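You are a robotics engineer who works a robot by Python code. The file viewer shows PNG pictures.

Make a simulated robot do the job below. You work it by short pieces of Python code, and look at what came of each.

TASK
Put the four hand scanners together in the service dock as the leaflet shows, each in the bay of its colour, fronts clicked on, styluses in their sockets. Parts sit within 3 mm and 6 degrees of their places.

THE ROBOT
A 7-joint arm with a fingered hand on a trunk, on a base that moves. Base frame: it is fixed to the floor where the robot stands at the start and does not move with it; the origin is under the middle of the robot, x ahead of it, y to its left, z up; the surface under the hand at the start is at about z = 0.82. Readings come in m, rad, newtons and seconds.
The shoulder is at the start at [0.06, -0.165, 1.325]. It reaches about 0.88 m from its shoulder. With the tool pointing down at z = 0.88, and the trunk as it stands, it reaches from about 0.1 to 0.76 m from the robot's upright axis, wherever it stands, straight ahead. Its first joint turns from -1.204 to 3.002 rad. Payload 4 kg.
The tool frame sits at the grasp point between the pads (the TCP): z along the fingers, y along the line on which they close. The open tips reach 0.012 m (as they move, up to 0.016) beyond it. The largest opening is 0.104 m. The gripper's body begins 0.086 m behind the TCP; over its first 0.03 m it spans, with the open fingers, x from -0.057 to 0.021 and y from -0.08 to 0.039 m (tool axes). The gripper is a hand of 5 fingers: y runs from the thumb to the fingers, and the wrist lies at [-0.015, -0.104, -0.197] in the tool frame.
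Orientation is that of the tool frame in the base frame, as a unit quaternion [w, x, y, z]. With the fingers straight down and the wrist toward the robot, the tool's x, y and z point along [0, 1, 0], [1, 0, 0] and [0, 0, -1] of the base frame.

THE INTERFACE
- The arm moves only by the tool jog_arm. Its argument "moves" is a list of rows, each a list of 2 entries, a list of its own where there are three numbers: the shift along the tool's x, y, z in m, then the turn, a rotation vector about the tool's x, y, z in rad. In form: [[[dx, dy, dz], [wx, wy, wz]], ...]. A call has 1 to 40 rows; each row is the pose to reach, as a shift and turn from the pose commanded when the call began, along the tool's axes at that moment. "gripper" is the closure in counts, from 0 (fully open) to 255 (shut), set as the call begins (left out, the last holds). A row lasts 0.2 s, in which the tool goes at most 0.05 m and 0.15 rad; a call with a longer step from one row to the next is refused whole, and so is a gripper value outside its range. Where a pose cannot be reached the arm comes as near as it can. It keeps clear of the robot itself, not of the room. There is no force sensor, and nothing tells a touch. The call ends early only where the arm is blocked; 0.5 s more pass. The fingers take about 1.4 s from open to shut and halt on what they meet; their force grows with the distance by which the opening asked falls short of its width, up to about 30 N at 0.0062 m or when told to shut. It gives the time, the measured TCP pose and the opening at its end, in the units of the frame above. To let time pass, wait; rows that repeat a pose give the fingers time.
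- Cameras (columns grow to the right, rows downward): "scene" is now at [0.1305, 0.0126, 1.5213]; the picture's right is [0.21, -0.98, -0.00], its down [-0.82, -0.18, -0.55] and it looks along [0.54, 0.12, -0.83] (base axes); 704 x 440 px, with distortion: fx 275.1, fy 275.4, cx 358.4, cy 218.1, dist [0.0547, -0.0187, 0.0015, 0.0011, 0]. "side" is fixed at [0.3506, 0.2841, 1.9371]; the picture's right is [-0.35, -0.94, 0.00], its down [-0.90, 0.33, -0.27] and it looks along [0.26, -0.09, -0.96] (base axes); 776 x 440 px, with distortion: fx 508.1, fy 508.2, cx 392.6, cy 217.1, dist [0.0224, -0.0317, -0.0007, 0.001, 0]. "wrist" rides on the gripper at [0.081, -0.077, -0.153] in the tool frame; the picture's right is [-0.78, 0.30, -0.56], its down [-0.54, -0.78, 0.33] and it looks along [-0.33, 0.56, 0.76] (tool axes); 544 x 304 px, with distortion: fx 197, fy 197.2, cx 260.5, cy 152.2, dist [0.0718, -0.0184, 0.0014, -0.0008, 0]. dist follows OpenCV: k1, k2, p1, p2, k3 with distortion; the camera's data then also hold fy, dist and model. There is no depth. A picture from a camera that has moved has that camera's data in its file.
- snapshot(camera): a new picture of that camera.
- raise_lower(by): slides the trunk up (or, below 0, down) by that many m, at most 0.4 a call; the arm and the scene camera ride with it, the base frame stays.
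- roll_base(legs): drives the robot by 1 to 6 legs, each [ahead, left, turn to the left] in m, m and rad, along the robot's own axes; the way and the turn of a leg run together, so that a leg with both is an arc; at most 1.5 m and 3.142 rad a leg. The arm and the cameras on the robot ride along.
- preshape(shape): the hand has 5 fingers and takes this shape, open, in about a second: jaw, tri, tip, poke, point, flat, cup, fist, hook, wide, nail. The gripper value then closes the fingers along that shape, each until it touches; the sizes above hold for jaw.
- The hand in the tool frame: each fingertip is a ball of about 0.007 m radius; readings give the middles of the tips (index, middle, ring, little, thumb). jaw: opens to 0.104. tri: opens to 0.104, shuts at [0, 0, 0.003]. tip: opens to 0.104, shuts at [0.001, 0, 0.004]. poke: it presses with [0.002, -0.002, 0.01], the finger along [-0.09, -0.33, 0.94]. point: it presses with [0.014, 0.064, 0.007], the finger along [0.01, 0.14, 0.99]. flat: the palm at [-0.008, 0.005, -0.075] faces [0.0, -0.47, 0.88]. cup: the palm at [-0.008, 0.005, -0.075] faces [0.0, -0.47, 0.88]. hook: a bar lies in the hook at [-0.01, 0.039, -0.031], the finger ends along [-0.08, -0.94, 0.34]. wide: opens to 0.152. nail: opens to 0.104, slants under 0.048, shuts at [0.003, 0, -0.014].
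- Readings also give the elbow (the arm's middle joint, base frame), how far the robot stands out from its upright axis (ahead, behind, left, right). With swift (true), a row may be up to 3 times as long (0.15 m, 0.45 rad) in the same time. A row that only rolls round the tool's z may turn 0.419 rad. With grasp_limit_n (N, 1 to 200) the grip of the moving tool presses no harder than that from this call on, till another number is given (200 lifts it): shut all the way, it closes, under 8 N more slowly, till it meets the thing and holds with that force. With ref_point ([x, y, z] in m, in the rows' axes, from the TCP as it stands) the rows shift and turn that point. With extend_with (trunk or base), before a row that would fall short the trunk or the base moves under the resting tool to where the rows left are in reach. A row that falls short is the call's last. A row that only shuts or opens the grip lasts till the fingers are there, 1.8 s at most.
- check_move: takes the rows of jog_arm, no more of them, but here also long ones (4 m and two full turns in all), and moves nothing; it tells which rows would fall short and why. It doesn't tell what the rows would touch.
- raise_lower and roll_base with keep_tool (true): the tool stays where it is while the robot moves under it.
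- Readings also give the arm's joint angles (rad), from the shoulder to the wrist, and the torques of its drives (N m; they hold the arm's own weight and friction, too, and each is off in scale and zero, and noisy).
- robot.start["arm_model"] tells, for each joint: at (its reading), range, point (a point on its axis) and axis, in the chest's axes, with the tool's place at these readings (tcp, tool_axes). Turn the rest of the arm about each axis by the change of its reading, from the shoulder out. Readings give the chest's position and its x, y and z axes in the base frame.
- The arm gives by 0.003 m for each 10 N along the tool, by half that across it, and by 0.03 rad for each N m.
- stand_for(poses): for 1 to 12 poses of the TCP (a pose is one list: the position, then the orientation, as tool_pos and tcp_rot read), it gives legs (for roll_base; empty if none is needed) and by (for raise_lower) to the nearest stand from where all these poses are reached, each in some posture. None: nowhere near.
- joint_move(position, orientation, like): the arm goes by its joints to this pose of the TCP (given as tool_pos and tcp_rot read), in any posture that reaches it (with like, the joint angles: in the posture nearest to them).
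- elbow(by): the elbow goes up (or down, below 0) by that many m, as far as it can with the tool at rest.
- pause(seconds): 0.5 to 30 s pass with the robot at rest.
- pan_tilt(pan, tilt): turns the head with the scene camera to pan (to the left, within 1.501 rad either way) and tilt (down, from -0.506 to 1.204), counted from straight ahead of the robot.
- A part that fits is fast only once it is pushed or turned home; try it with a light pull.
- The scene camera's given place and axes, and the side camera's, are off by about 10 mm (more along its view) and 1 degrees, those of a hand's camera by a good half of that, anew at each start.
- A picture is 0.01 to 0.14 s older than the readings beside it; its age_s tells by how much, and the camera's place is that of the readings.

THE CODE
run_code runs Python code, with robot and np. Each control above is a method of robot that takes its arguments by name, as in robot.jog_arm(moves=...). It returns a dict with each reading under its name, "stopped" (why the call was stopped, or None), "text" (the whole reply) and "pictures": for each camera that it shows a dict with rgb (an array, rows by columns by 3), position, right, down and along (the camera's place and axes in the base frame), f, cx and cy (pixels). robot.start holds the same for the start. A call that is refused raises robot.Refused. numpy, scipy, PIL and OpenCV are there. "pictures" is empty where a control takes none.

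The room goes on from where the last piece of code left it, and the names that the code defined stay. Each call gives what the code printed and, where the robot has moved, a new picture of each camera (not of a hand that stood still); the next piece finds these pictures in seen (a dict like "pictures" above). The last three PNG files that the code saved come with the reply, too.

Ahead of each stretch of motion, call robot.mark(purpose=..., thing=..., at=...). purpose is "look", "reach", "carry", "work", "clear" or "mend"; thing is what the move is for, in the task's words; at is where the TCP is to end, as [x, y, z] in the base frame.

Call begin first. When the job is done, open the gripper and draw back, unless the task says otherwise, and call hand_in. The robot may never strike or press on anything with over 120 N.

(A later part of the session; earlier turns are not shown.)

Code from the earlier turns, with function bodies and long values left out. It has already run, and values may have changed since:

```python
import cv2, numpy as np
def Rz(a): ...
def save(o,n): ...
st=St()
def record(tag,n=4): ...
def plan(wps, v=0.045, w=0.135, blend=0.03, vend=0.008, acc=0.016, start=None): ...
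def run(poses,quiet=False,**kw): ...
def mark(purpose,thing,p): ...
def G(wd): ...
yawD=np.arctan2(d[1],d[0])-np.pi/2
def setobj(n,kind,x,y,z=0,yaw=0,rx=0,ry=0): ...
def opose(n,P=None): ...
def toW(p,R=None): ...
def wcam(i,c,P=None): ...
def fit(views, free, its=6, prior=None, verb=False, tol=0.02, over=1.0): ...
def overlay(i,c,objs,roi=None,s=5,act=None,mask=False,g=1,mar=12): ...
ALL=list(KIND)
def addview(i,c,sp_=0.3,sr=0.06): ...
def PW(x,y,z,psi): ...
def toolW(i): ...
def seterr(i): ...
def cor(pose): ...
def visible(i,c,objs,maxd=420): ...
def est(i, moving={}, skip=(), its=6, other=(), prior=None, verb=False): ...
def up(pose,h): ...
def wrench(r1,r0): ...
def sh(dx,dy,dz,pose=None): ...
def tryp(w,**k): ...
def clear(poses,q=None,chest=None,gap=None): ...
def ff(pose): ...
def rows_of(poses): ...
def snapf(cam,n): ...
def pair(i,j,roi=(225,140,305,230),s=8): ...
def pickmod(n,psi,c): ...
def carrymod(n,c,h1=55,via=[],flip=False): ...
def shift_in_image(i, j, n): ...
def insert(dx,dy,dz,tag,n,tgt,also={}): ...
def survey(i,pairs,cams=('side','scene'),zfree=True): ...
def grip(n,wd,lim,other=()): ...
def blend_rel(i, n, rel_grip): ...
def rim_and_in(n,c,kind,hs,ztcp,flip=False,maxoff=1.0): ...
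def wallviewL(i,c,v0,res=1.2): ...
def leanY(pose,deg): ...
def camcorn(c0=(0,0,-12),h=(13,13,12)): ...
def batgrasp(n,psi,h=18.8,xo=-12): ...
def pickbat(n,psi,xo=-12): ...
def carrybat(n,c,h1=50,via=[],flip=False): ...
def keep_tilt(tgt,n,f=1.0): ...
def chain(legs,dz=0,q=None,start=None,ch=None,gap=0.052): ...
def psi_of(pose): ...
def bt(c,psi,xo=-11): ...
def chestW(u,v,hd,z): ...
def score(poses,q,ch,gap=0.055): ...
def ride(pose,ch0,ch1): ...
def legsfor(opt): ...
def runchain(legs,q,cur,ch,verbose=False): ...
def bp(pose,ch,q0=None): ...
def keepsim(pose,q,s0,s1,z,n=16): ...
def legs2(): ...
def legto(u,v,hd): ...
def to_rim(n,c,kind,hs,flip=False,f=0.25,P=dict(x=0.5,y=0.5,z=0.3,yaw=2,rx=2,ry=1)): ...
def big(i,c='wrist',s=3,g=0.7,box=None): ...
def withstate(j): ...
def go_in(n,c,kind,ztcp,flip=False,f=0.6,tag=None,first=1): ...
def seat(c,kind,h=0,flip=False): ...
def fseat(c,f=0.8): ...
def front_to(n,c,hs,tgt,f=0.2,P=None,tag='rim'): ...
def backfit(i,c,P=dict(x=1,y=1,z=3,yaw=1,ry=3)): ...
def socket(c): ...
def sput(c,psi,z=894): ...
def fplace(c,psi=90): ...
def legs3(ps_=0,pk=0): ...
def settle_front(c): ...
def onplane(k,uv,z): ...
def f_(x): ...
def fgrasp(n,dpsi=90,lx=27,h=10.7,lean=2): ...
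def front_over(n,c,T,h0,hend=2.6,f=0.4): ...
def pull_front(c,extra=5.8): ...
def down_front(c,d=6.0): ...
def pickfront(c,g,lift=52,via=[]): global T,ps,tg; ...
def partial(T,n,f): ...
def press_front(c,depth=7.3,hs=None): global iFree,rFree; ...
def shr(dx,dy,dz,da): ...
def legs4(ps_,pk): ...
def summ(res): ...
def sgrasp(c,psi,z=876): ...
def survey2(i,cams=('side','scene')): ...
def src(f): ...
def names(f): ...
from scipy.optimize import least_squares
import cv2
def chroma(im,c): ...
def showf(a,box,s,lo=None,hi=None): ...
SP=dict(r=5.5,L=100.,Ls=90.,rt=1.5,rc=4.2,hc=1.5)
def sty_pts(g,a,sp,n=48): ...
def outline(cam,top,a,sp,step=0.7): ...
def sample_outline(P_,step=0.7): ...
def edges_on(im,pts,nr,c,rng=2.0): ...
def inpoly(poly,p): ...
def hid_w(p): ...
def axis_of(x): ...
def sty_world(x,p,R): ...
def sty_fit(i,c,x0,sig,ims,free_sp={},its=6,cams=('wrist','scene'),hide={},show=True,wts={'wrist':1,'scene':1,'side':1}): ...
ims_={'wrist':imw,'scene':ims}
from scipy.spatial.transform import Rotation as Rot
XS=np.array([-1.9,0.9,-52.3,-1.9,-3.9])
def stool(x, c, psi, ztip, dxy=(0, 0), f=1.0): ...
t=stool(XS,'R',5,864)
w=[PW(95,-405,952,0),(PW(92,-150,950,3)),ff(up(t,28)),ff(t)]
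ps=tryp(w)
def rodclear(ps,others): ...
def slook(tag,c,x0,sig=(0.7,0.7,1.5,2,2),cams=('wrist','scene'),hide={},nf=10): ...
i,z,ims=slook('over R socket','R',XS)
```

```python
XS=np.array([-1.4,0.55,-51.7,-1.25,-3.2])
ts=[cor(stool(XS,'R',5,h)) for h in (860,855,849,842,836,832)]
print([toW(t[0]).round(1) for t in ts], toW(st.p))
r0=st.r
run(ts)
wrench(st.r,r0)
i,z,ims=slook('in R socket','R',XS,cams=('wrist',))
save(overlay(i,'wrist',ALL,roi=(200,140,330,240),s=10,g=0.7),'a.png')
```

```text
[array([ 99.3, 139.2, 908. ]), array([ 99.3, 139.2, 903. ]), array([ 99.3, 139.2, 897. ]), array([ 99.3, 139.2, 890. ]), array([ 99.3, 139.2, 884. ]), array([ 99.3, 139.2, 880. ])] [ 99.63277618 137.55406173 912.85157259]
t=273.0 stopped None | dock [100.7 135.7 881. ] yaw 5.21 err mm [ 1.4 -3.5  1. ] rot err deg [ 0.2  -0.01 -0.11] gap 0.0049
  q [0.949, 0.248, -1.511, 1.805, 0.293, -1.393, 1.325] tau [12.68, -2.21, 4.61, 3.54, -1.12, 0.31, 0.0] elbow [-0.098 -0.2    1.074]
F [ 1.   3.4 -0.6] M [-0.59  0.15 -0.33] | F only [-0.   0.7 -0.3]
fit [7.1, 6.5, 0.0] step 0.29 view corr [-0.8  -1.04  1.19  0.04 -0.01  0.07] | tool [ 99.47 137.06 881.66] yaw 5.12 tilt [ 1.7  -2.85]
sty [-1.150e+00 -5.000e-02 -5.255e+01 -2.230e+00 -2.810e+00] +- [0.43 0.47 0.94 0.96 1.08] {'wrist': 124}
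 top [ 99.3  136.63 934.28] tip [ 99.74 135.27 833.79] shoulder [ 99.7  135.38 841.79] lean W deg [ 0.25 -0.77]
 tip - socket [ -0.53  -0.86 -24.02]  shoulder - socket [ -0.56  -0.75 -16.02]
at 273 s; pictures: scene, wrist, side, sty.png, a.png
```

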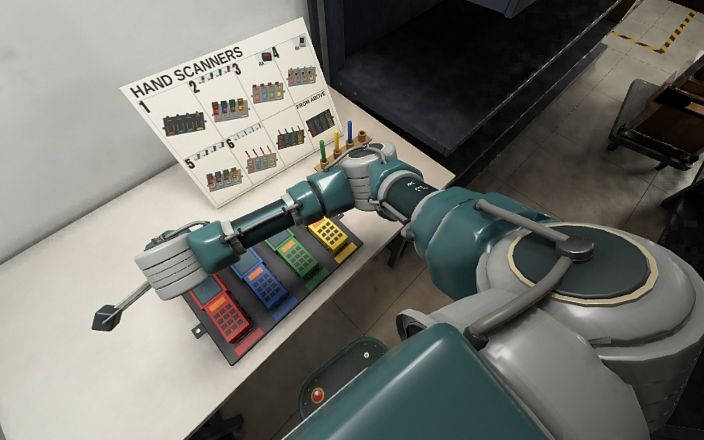

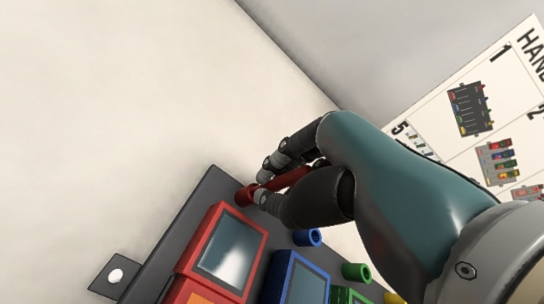

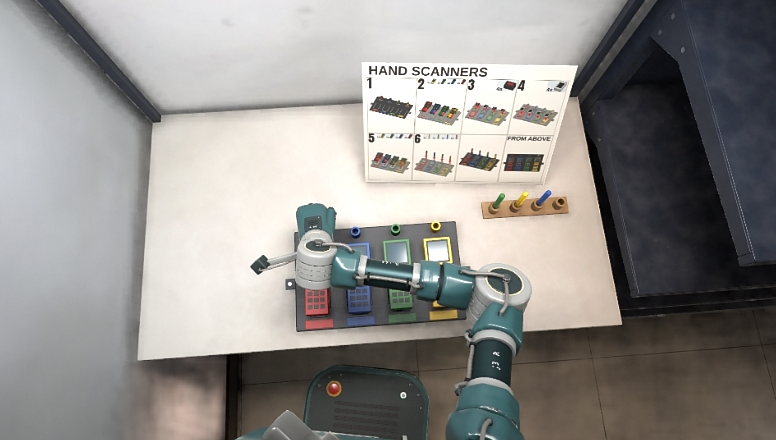

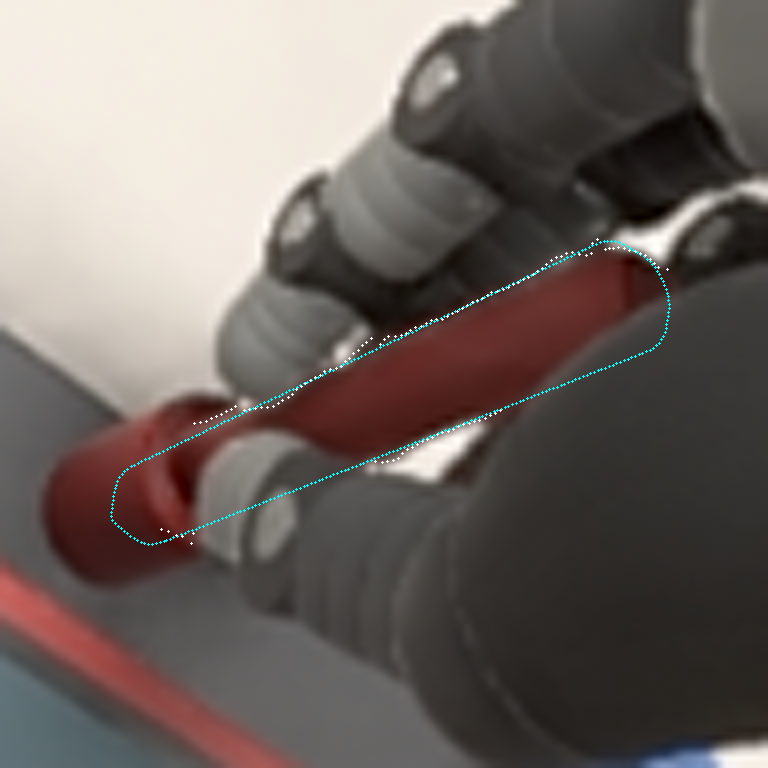

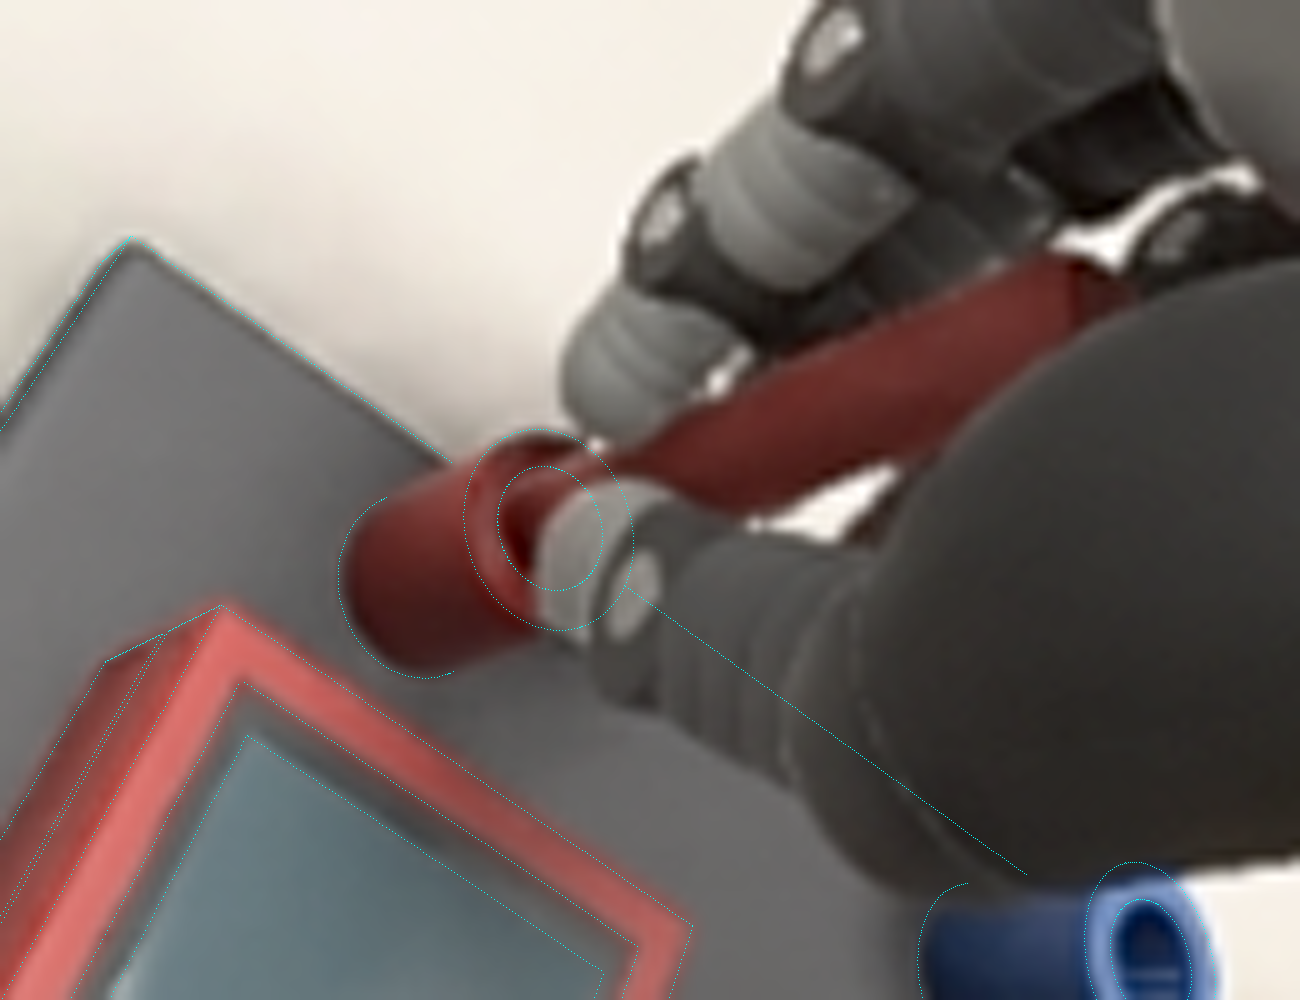

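```python
r0=st.r; i0=i
run([sh(0.2,0,-2.5),sh(0.3,0,-4.8)])
wrench(st.r,r0)
i,z,ims=slook('down R socket','R',XS,cams=('wrist',))
save(pair(i0,i,(230,150,330,220),8),'a.png')
```

```text
t=273.8 stopped None | dock [100.4 137.9 879.2] yaw 5.20 err mm [ 0.8 -1.3  4. ] rot err deg [ 0.39 -0.13 -0.1 ] gap 0.005
  q [0.944, 0.244, -1.511, 1.794, 0.286, -1.384, 1.325] tau [11.42, -2.22, 3.05, 1.72, -0.58, 0.11, -0.13] elbow [-0.1   -0.199  1.069]
F [-3.8 -3.8  5.4] M [ 0.75 -0.68  0.25] | F only [-0.8 -0.1  5.3]
fit [6.9, 6.5, 0.0] step 0.02 view corr [-0.07 -0.99  0.53  0.12 -0.1  -0.09] | tool [100.08 137.98 879.34] yaw 5.13 tilt [ 1.79 -3.07]
sty [ -1.19   0.19 -53.41  -1.9   -3.11] +- [0.44 0.48 0.96 0.96 1.08] {'wrist': 122}
 top [100.24 137.18 932.84] tip [100.5  136.5  832.34] shoulder [100.48 136.55 840.34] lean W deg [ 0.14 -0.39]
 tip - socket [  0.23   0.36 -25.47]  shoulder - socket [  0.21   0.42 -17.47]
at 274 s; pictures: scene, wrist, side, sty.png, a.png
```

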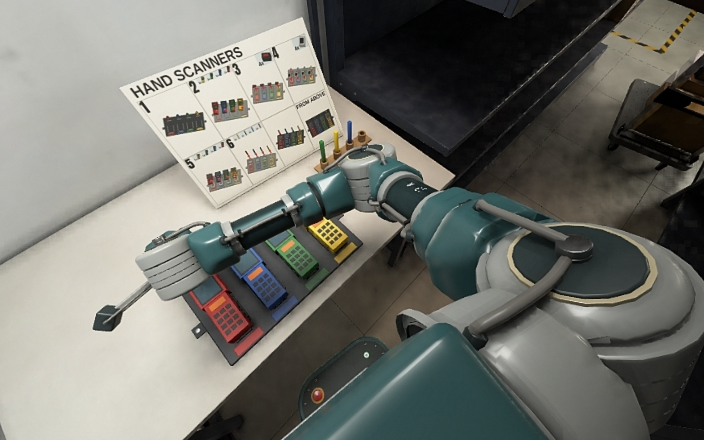

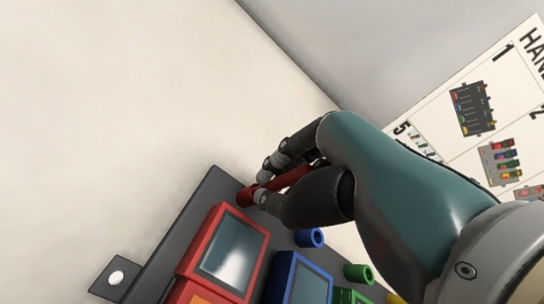

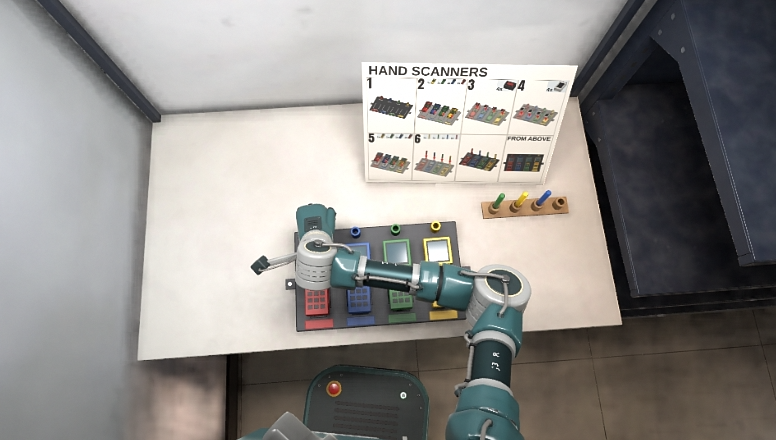

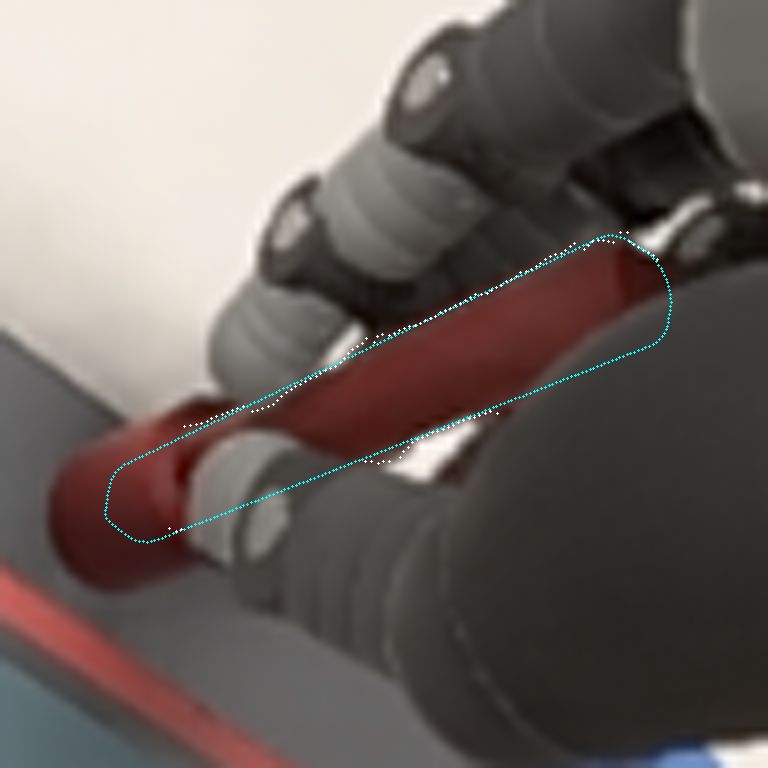

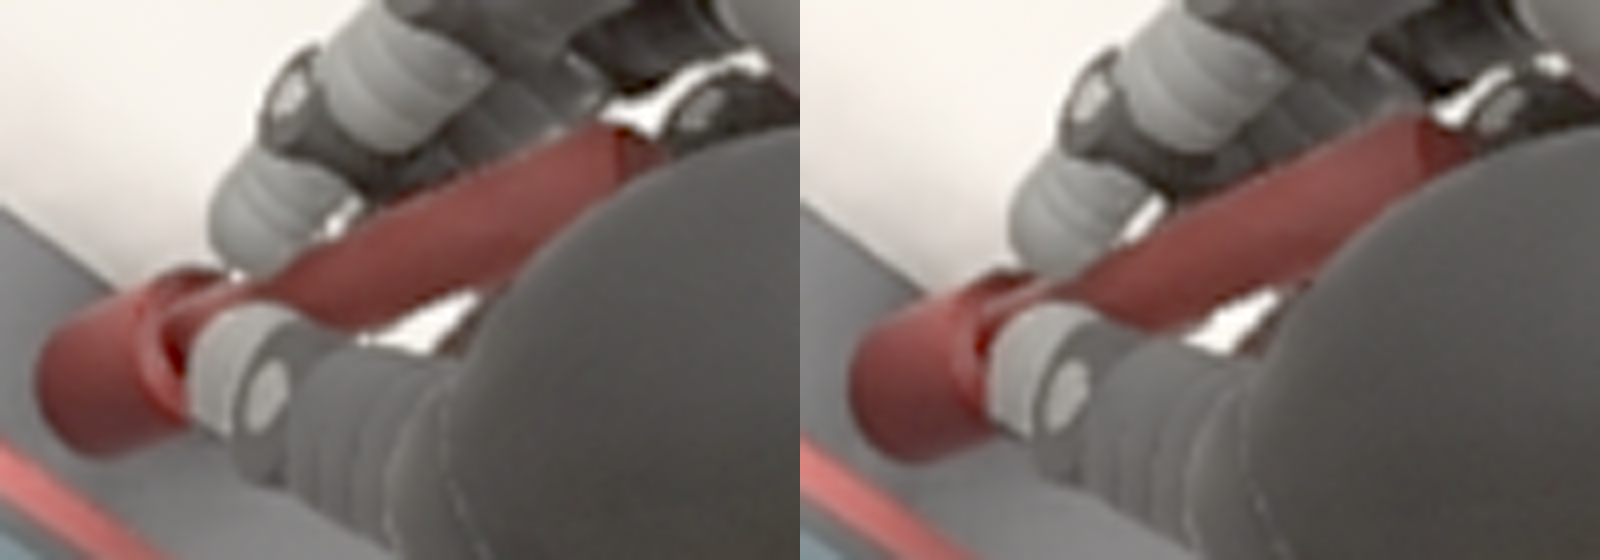

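```python
mark('clear','red stylus',up((st.p,st.R),80)[0])
run([sh(0,0,2.0)],gripper=G(0.032))
print([l for l in st.r['text'].split('\n') if 'finger' in l])
i,z,ims=slook('released sR','R',z,sig=(2,2,1.5,3,3),cams=('wrist',))
```

```text
t=274.6 stopped None | dock [101.1 137.5 877.6] yaw 5.20 err mm [ 1.5 -1.7  0.4] rot err deg [ 0.36  0.02 -0.1 ] gap 0.0099
  q [0.942, 0.246, -1.513, 1.798, 0.286, -1.388, 1.325] tau [12.21, -3.44, 4.17, 3.99, -1.05, 0.21, -0.01] elbow [-0.097 -0.201  1.071]
['finger_gap: 0.0099', 'fingertips: [[0.0059, 0.0109, 0.0046], [-0.0109, 0.0116, 0.0038], [-0.0277, 0.0071, -0.0006], [-0.0426, 0.009, -0.0121], [-0.001, -0.0127, 0.0031]]']
fit [6.5, 6.5, 0.0] step 0.02 view corr [-1.24  0.24  1.23  0.05 -0.05 -0.09] | tool [ 99.5  137.45 877.89] yaw 5.10 tilt [ 1.69 -2.9 ]
sty [  1.05  -2.12 -55.03  -2.06  -2.71] +- [0.85 0.95 1.09 1.38 1.58] {'wrist': 110}
 top [ 96.93 138.88 932.93] tip [ 97.61 137.82 832.44] shoulder [ 97.56 137.91 840.44] lean W deg [ 0.39 -0.6 ]
 tip - socket [ -2.65   1.69 -25.37]  shoulder - socket [ -2.7    1.78 -17.37]
at 275 s; pictures: scene, wrist, side, sty.png
```

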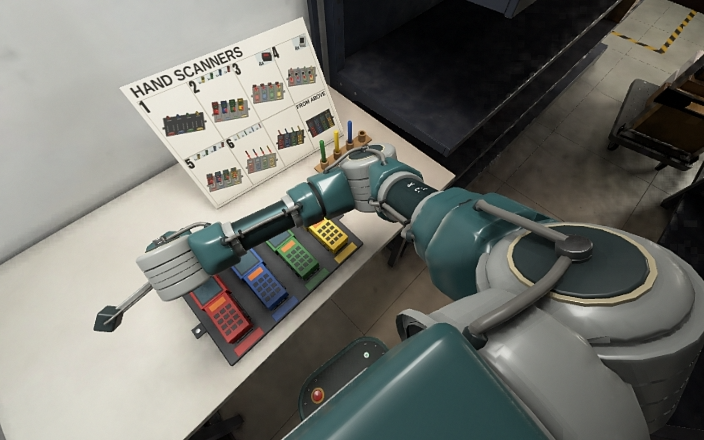

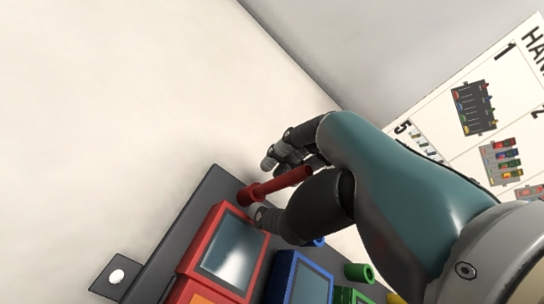

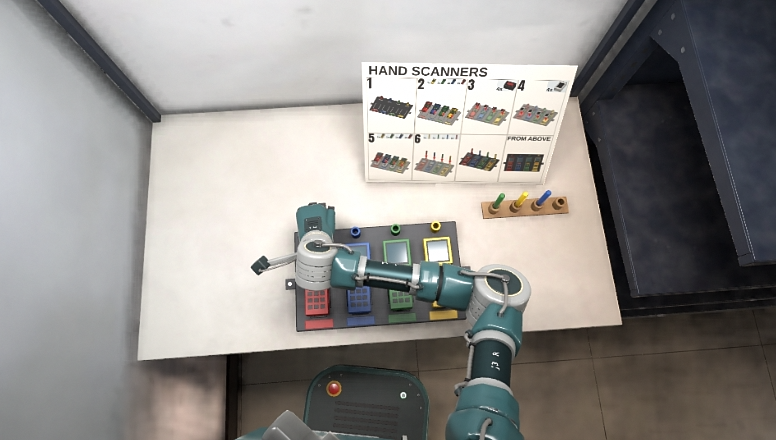

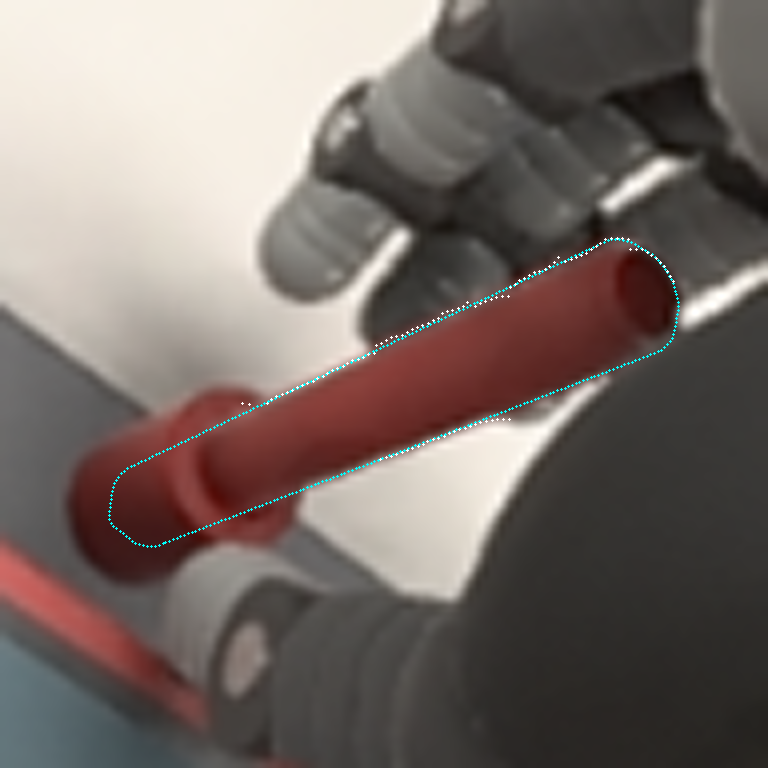

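```python
setobj('sR','sty',*socket('R')[:2],111.5); ALL.append('sR')
p0=(st.p.copy(),st.R.copy())
FF=np.array([-0.0015,-0.0008,-0.0005])
gS=sgrasp('B',0)
hov=ff(up(gS,72))
ps1=plan([up(p0,82),PW(120,-150,962,2),hov],blend=0.015)
clear(ps1); print(robot.check_move(moves=rows_of(ps1))['text'][:80])
print(np.array([toW(p[0]) for p in ps1]).round(0))
```

```text
sim ok True q_end [ 1.06  1.19 -1.25  1.54  1.25 -0.77  0.23] margin 0.46 maxstep 0.14 elbow [-280. -416. 1202.] {'leaflet': (82, 'fing'), 'styl': (7, 'thumb')}
every row is in reach
fingertips at the last pose, as now bent (base frame): [[0
[[ 100.  139.  893.]
 [ 100.  139.  924.]
 [ 100.  131.  958.]
 [ 103.   88.  960.]
 [ 106.   45.  960.]
 [ 109.    2.  961.]
 [ 112.  -42.  961.]
 [ 115.  -85.  961.]
 [ 118. -128.  962.]
 [ 122. -171.  961.]
 [ 126. -215.  958.]
 [ 129. -258.  955.]
 [ 133. -301.  953.]
 [ 136. -339.  950.]
 [ 138. -362.  949.]
 [ 139. -370.  948.]]
at 275 s; pictures: scene, wrist, side
```

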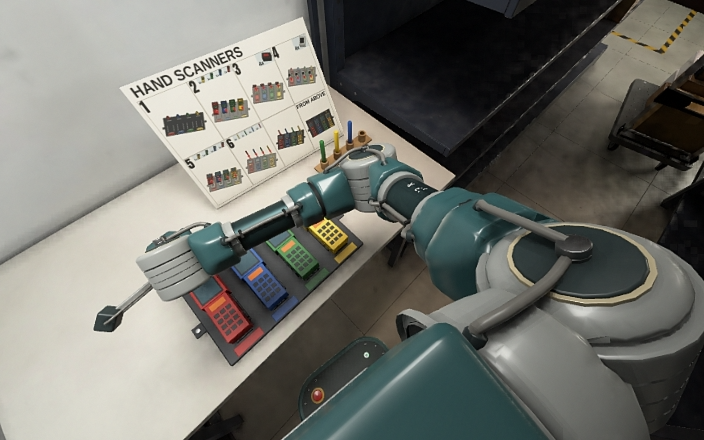

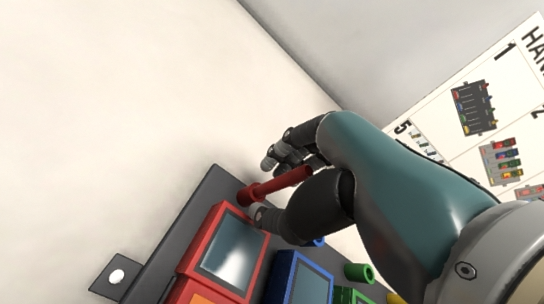

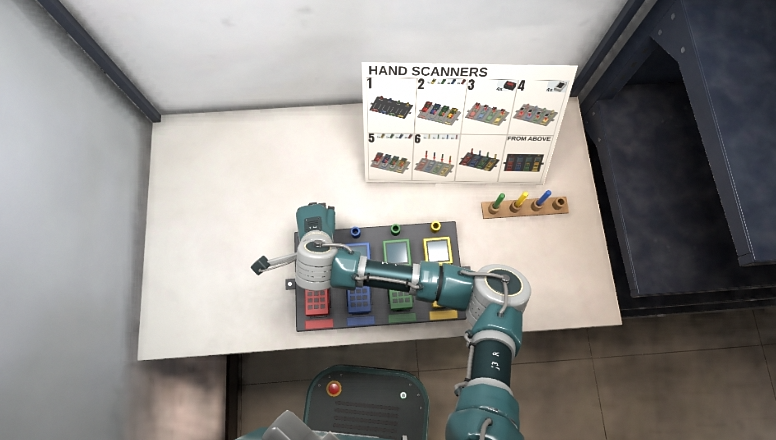

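```python
run([up(p0,h) for h in (14,42,72)],quiet=True)
mark('reach','blue stylus',gS[0])
ps=plan([PW(106,40,960,4),PW(120,-150,960,2),hov]); run(ps)
def hovlook(tag,n):
    i=record(tag); addview(i,'wrist',6); addview(i,'scene',6)
    est(i,{},its=8,other=('side','scene')); seterr(i)
    p,R=toolW(i); print('top in tool',(R.T@(opose(n)[0]-p)).round(2)); return i
ALL.remove('sR')
i=hovlook('hover sB','sB')
save(overlay(i,'wrist',ALL,roi=(50,80,310,240),s=6,g=0.8),'a.png')
save(big(i,'side',12,0.7,box=(280,200,380,270)),'b.png')
save(big(i,'scene',12,0.7,box=(150,230,250,300)),'c.png')
```

```text
t=280.4 stopped None | dock [ 137.9 -371.6  947.9] yaw 0.10 err mm [-1.1 -1.7 -0.6] rot err deg [ 0.05 -0.32  0.1 ] gap 0.0324
  q [1.038, 1.196, -1.225, 1.56, 1.227, -0.775, 0.251] tau [11.18, 5.98, 5.76, 0.91, -0.4, 0.75, 0.02] elbow [-0.285 -0.423  1.202]
fit [8.6, 0.0, 8.0] step 0.04 view corr [-1.09 -0.33  1.38  0.02  0.07  0.12] | tool [ 138.17 -370.41  947.7 ] yaw 0.20 tilt [ 0.12 -0.21]
top in tool [-3.24  0.53 23.69]
at 280 s; pictures: scene, wrist, side, a.png, b.png, c.png
```

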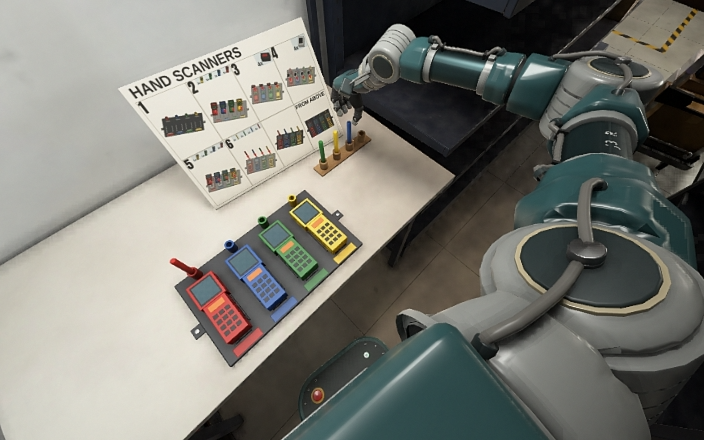

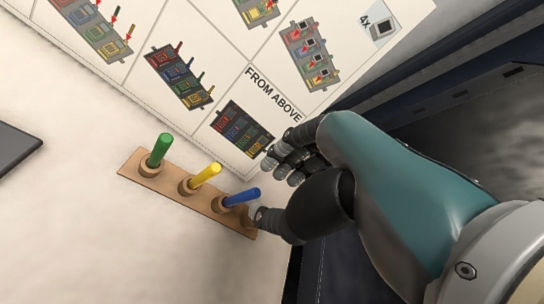

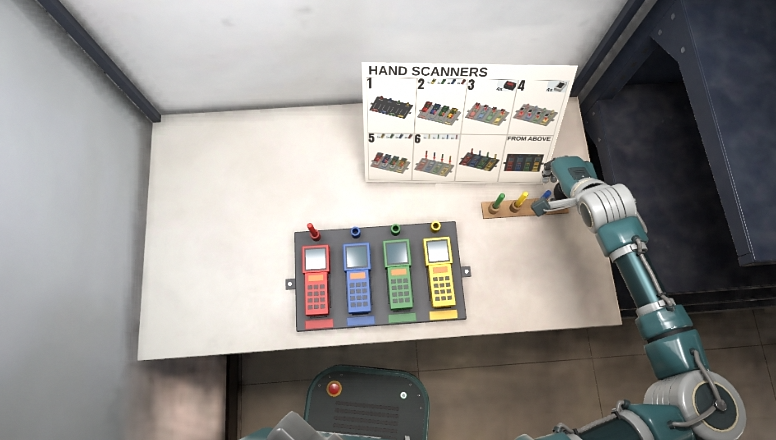

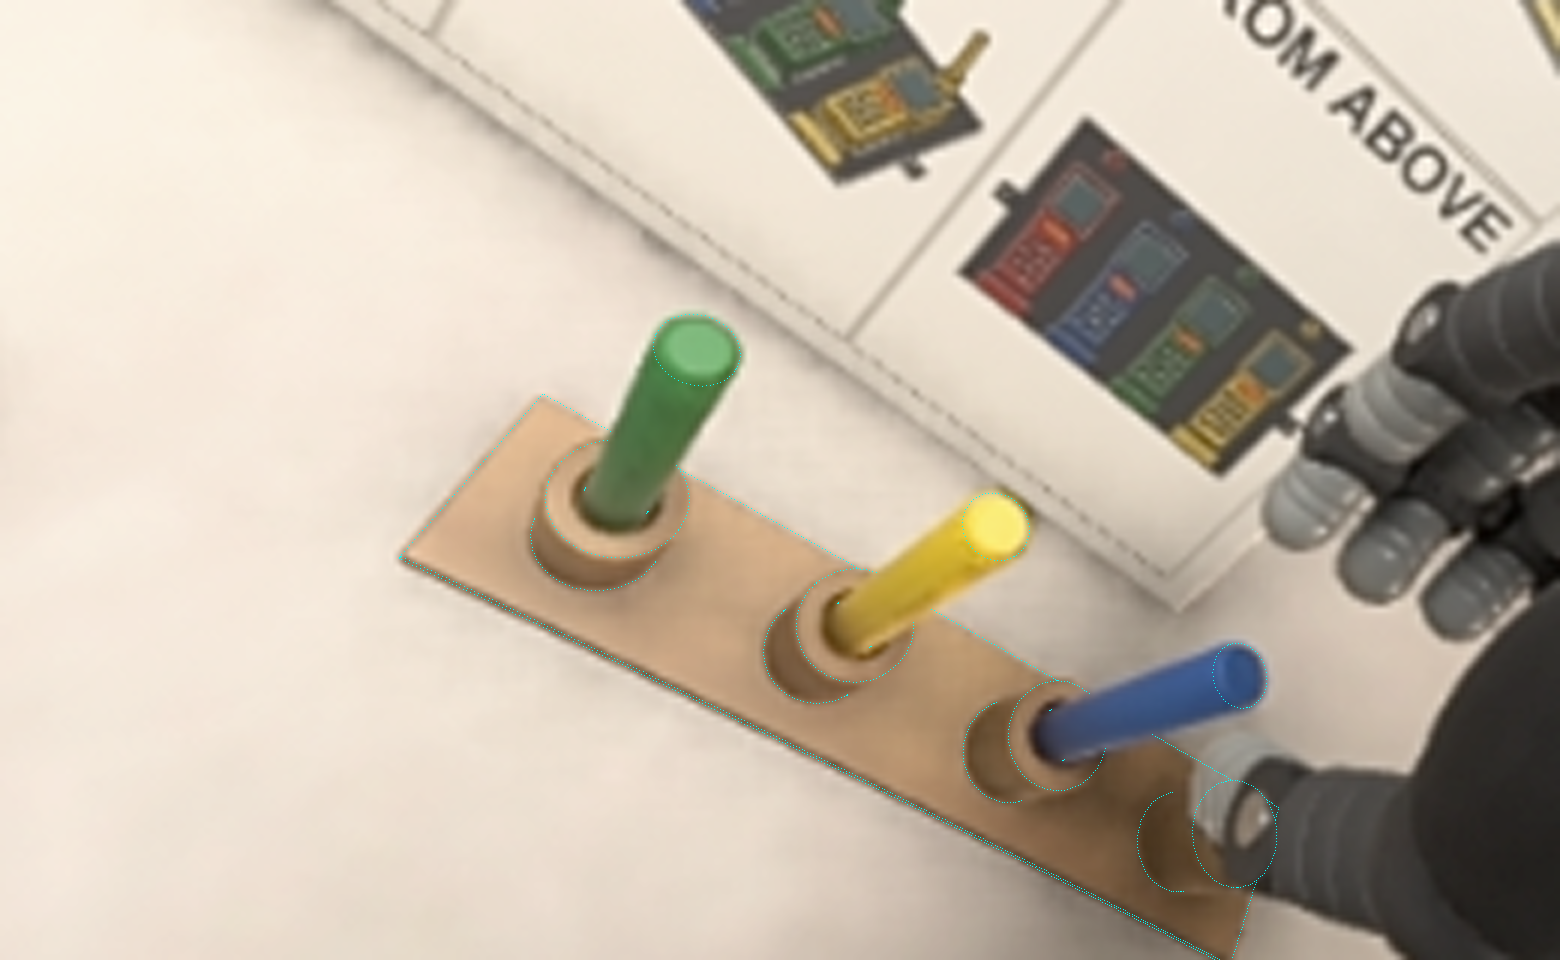

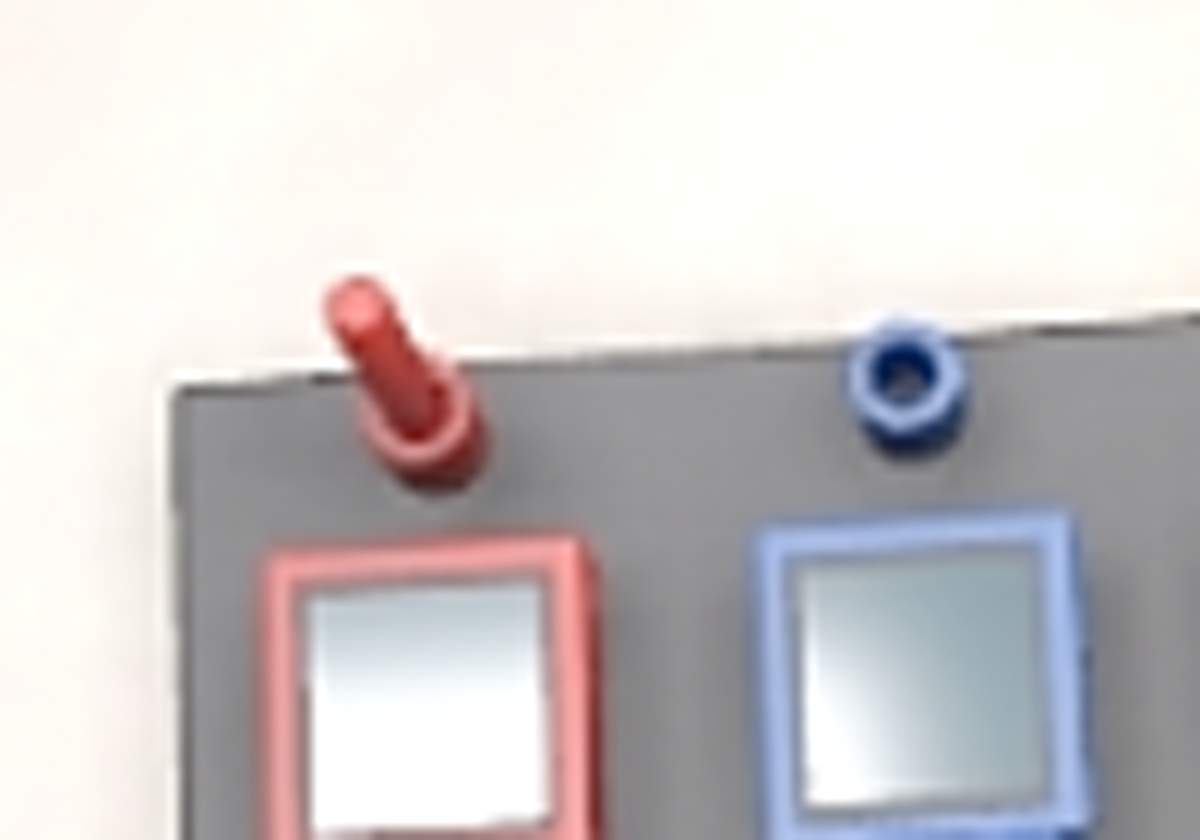

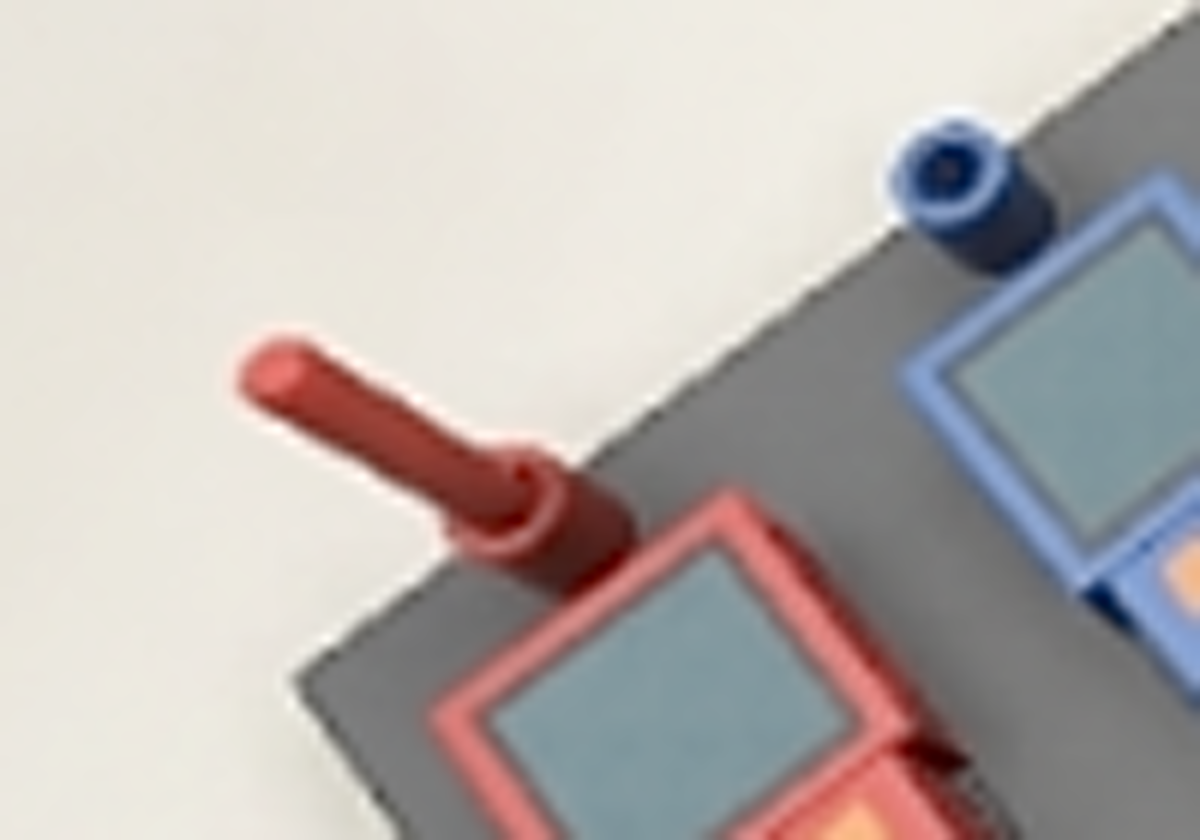

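```python
def stand_fit(c,views,ztop=932.5,sz=1.5,its=6,base=None,show=True):
    # views: list of (i,cam,image); z = foot x,y (at socket rim), top dx,dy, top z
    s=socket(c) if base is None else base
    z0=np.array([s[0],s[1],0,0,ztop]); sg=np.array([0.5,0.5,4,4,sz]); z=z0.copy()
    CM=[(wcam(i,k),im,k) for i,k,im in views]
    sp=dict(SP,Ls=80,L=80.5,rt=5.4)
    def geo(z):
        top=np.array([z[0]+z[2],z[1]+z[3],z[4]]); a=np.array([z[0],z[1],s[2]])-top; return top,a/np.linalg.norm(a)
    for it in range(its):
        top,a=geo(z); obs=[]
        for cam,im,k in CM:
            P_,_=outline(cam,top,a,sp); pts,nr=sample_outline(P_,0.7 if k=='wrist' else 0.4)
            e,ok=edges_on(im,pts,nr,c,rng=(3 if it<2 else 1.3))
            th=np.linspace(0,2*np.pi,24); ring=np.concatenate([s+np.c_[11.5*np.cos(th),11.5*np.sin(th),0*th+h] for h in (2,-30)])
            ok&=~inpoly(cv2.convexHull(cam.proj(ring).astype(np.float32)).reshape(-1,2),pts)
            if k=='wrist': ok&=~hid_w(pts)
            obs.append(e[ok])
        def res(y):
            top,a=geo(y); r=[]
            for j,(cam,im,k) in enumerate(CM):
                _,eq=outline(cam,top,a,sp); d=((obs[j]@eq[:,:2].T+eq[:,2]).max(1)-y[5+j])/0.2
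                r.append(np.sign(d)*np.sqrt(2*np.log1p(d*d/2))*0.4)
            return np.concatenate(r+[(y[:5]-z0)/sg,y[5:]/0.3])
        y=np.r_[z,np.zeros(len(CM))]; sol=least_squares(res,y,jac='3-point'); z=sol.x[:5]
    cov=np.linalg.inv(sol.jac.T@sol.jac); top,a=geo(z); mid=top+a*51
    print(c,'top-socket',(top-s).round(2),'+-',np.sqrt(np.diag(cov))[2:5].round(2),'lean deg %.2f'%np.degrees(np.arccos(-a[2])),'middle off',(mid-s)[:2].round(2),'bias',sol.x[5:].round(2))
    if show:
        tiles=[]
        for j,(cam,im_,k) in enumerate(CM):
            P_,_=outline(cam,top,a,sp); m=(P_.max(0)+P_.min(0))/2; hw=50 if k=='wrist' else 20; s_=600//(2*hw)
            b=(int(m[0]-hw),int(m[1]-hw)); im=(np.clip(im_[b[1]:b[1]+2*hw,b[0]:b[0]+2*hw]/255,0,1)**0.7*255).astype(np.uint8)
            im=cv2.resize(im,None,fx=s_,fy=s_,interpolation=cv2.INTER_CUBIC); f=lambda q:tuple(int(t) for t in np.round((q-b+0.5)*s_-0.5))
            for q in sample_outline(P_,0.4)[0]: cv2.circle(im,f(q),1,(0,255,255),-1)
            for q in obs[j]: cv2.circle(im,f(q),1,(0,0,0),-1)
            tiles.append(im[:600,:600])
        save(np.hstack(tiles),'stand%s.png'%c)
    return top,a
i_hovB=i
def dockviews(i):
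    for k in ('side','scene'):
        addview(i,k,6)
        fit([(i,k,['dock','fR','fB','fG','fY'])] if False else [], {}) if False else None
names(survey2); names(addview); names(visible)
imsd=snapf('side',12); imsc=snapf('scene',12)
stand_fit('R',[(i,'side',imsd),(i,'scene',imsc)])
save(np.hstack([overlay(i,'side',ALL,roi=(290,210,370,270),s=10,g=0.7),overlay(i,'scene',ALL,roi=(165,230,245,290),s=10,g=0.7)]),'a.png')
```

```text
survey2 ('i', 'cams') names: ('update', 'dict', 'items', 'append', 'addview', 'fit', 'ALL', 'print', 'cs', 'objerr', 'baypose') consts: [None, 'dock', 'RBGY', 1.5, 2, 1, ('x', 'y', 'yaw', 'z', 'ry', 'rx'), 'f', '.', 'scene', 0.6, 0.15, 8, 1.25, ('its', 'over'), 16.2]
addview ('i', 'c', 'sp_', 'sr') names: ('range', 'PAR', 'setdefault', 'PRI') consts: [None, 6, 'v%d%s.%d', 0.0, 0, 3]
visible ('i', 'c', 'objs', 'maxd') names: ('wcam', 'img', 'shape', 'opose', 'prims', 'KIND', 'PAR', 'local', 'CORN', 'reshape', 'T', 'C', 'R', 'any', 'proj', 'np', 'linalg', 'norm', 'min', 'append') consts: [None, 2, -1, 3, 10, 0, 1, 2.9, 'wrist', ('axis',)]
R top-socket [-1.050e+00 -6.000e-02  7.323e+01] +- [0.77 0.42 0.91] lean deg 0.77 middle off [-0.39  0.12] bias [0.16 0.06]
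at 280 s; pictures: standR.png, a.png
```

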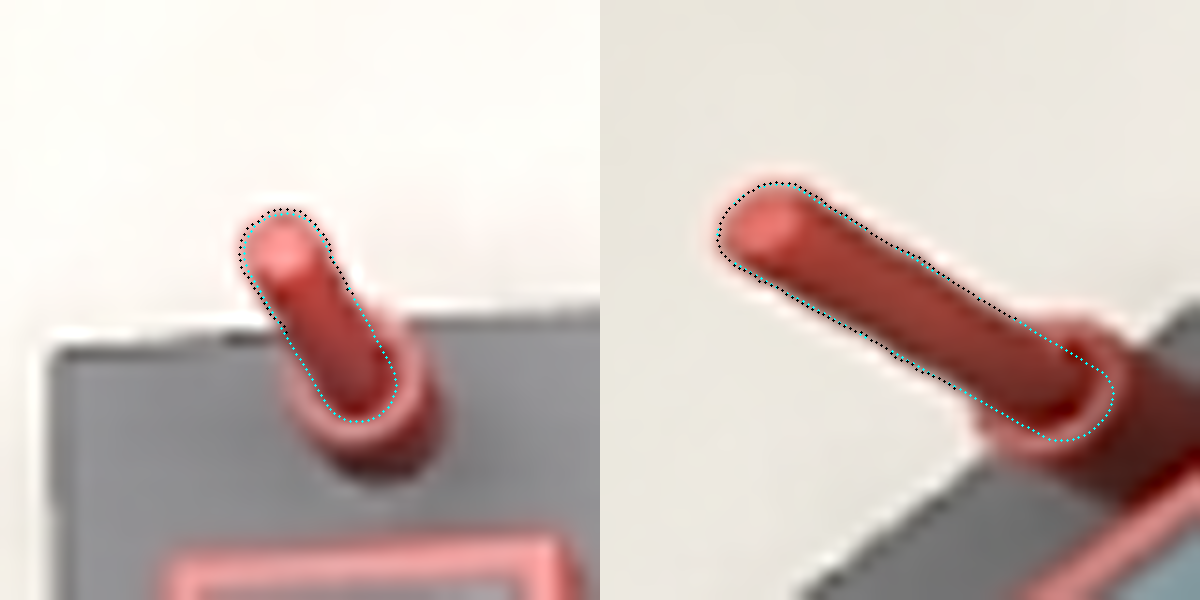

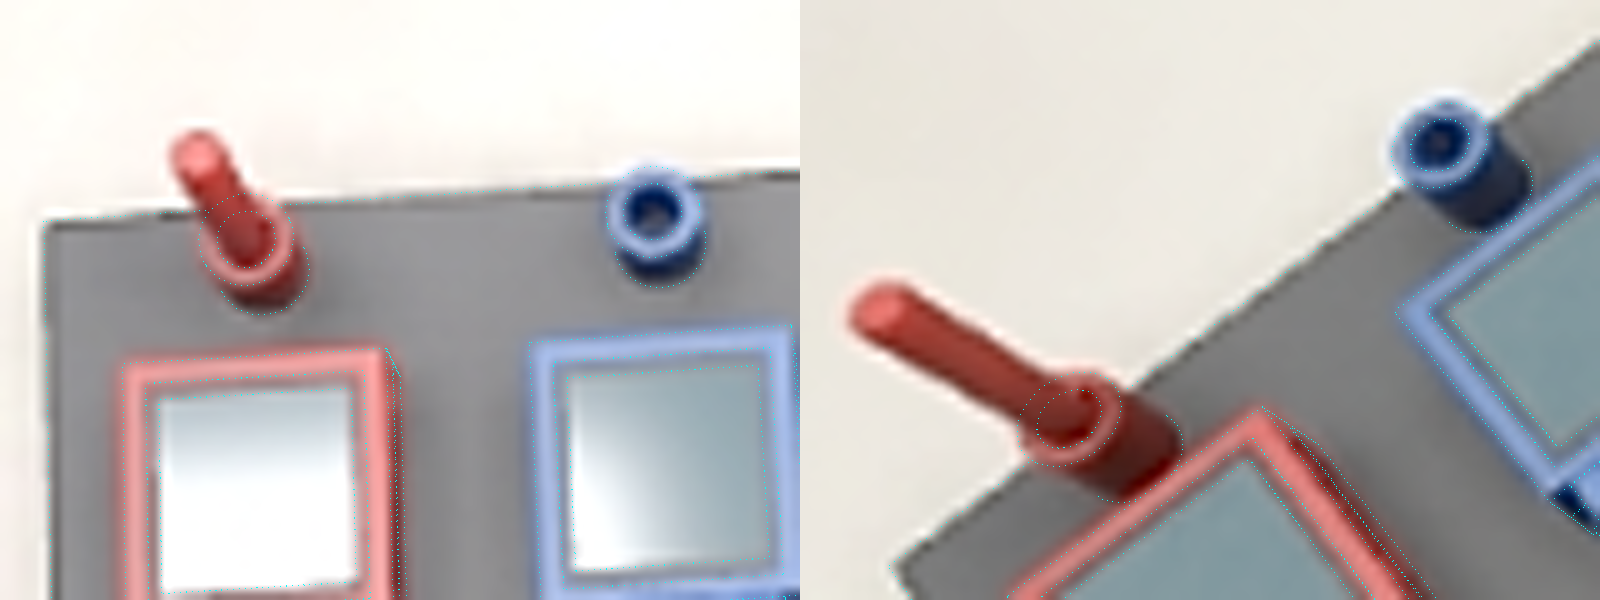

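```python
setobj('sR','sty',*socket('R')[:2],110.0); ALL.append('sR')
def sgr(c):
    o=opose('s'+c)[0]; return PW(o[0]-0.7,o[1]+2.0,876,0)
def take(c):
    t=cor(sgr(c)); ps=plan([up(t,45),t],v=0.03); run(ps,quiet=True)
    i=record('at s'+c); addview(i,'wrist',6); est(i,{},skip=['s'+c],its=6); seterr(i)
    p,R=toolW(i); o=opose('s'+c)[0]; d=R.T@(np.array([o[0],o[1],p[2]])-p); print('in hand',d.round(2))
    return i,d
i,d=take('B')
save(overlay(i,'wrist',ALL,roi=(200,120,340,240),s=8,g=0.7),'a.png')
def close(c,d):
    e=np.array([d[1]-0.7,d[0]+2.0]); e=np.where(abs(e)>0.5,0.75*e,0); print('shift',e)
    run([sh(e[0],e[1],0)]*3,gripper=G(0.001),grasp_limit_n=8)
    print([l for l in st.r['text'].split('\n') if 'finger' in l])
if np.abs(d[:2]-[-2,0.7]).max()<2:
    close('B',d); i=record('grip sB'); addview(i,'wrist',6); est(i,{},skip=['sB'],its=6)
    save(overlay(i,'wrist',ALL,roi=(200,120,340,240),s=8,g=0.7),'b.png')
```

```text
fit [9.2] step 0.12 view corr [-0.78  0.97 -1.13  0.04  0.07  0.05] | tool [ 137.78 -371.88  875.16] yaw -0.31 tilt [0.06 0.24]
in hand [-1.72  1.03 -0.01]
shift [0. 0.]
t=283.8 stopped None | dock [ 137.8 -373.1  875.3] yaw -0.31 err mm [-1.1 -2.  -1.5] rot err deg [ 0.03 -0.14 -0.11] gap 0.0035
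  q [0.969, 1.133, -1.304, 1.456, 1.18, -0.63, 0.267] tau [11.32, 6.43, 5.41, 1.19, -0.27, 0.73, 0.0] elbow [-0.269 -0.411  1.179]
['finger_gap: 0.0035', 'fingertips: [[0.0065, 0.0092, 0.0042], [-0.0108, 0.0052, 0.0043], [-0.0284, 0.0023, 0.0004], [-0.0418, 0.0042, -0.0123], [0.0005, -0.0096, 0.0028]]']
fit [10.0] step 0.07 view corr [-0.78  0.96 -1.14  0.04  0.09  0.04] | tool [ 137.99 -371.86  875.48] yaw -0.31 tilt [0.06 0.23]
at 284 s; pictures: scene, wrist, side, a.png, b.png
```

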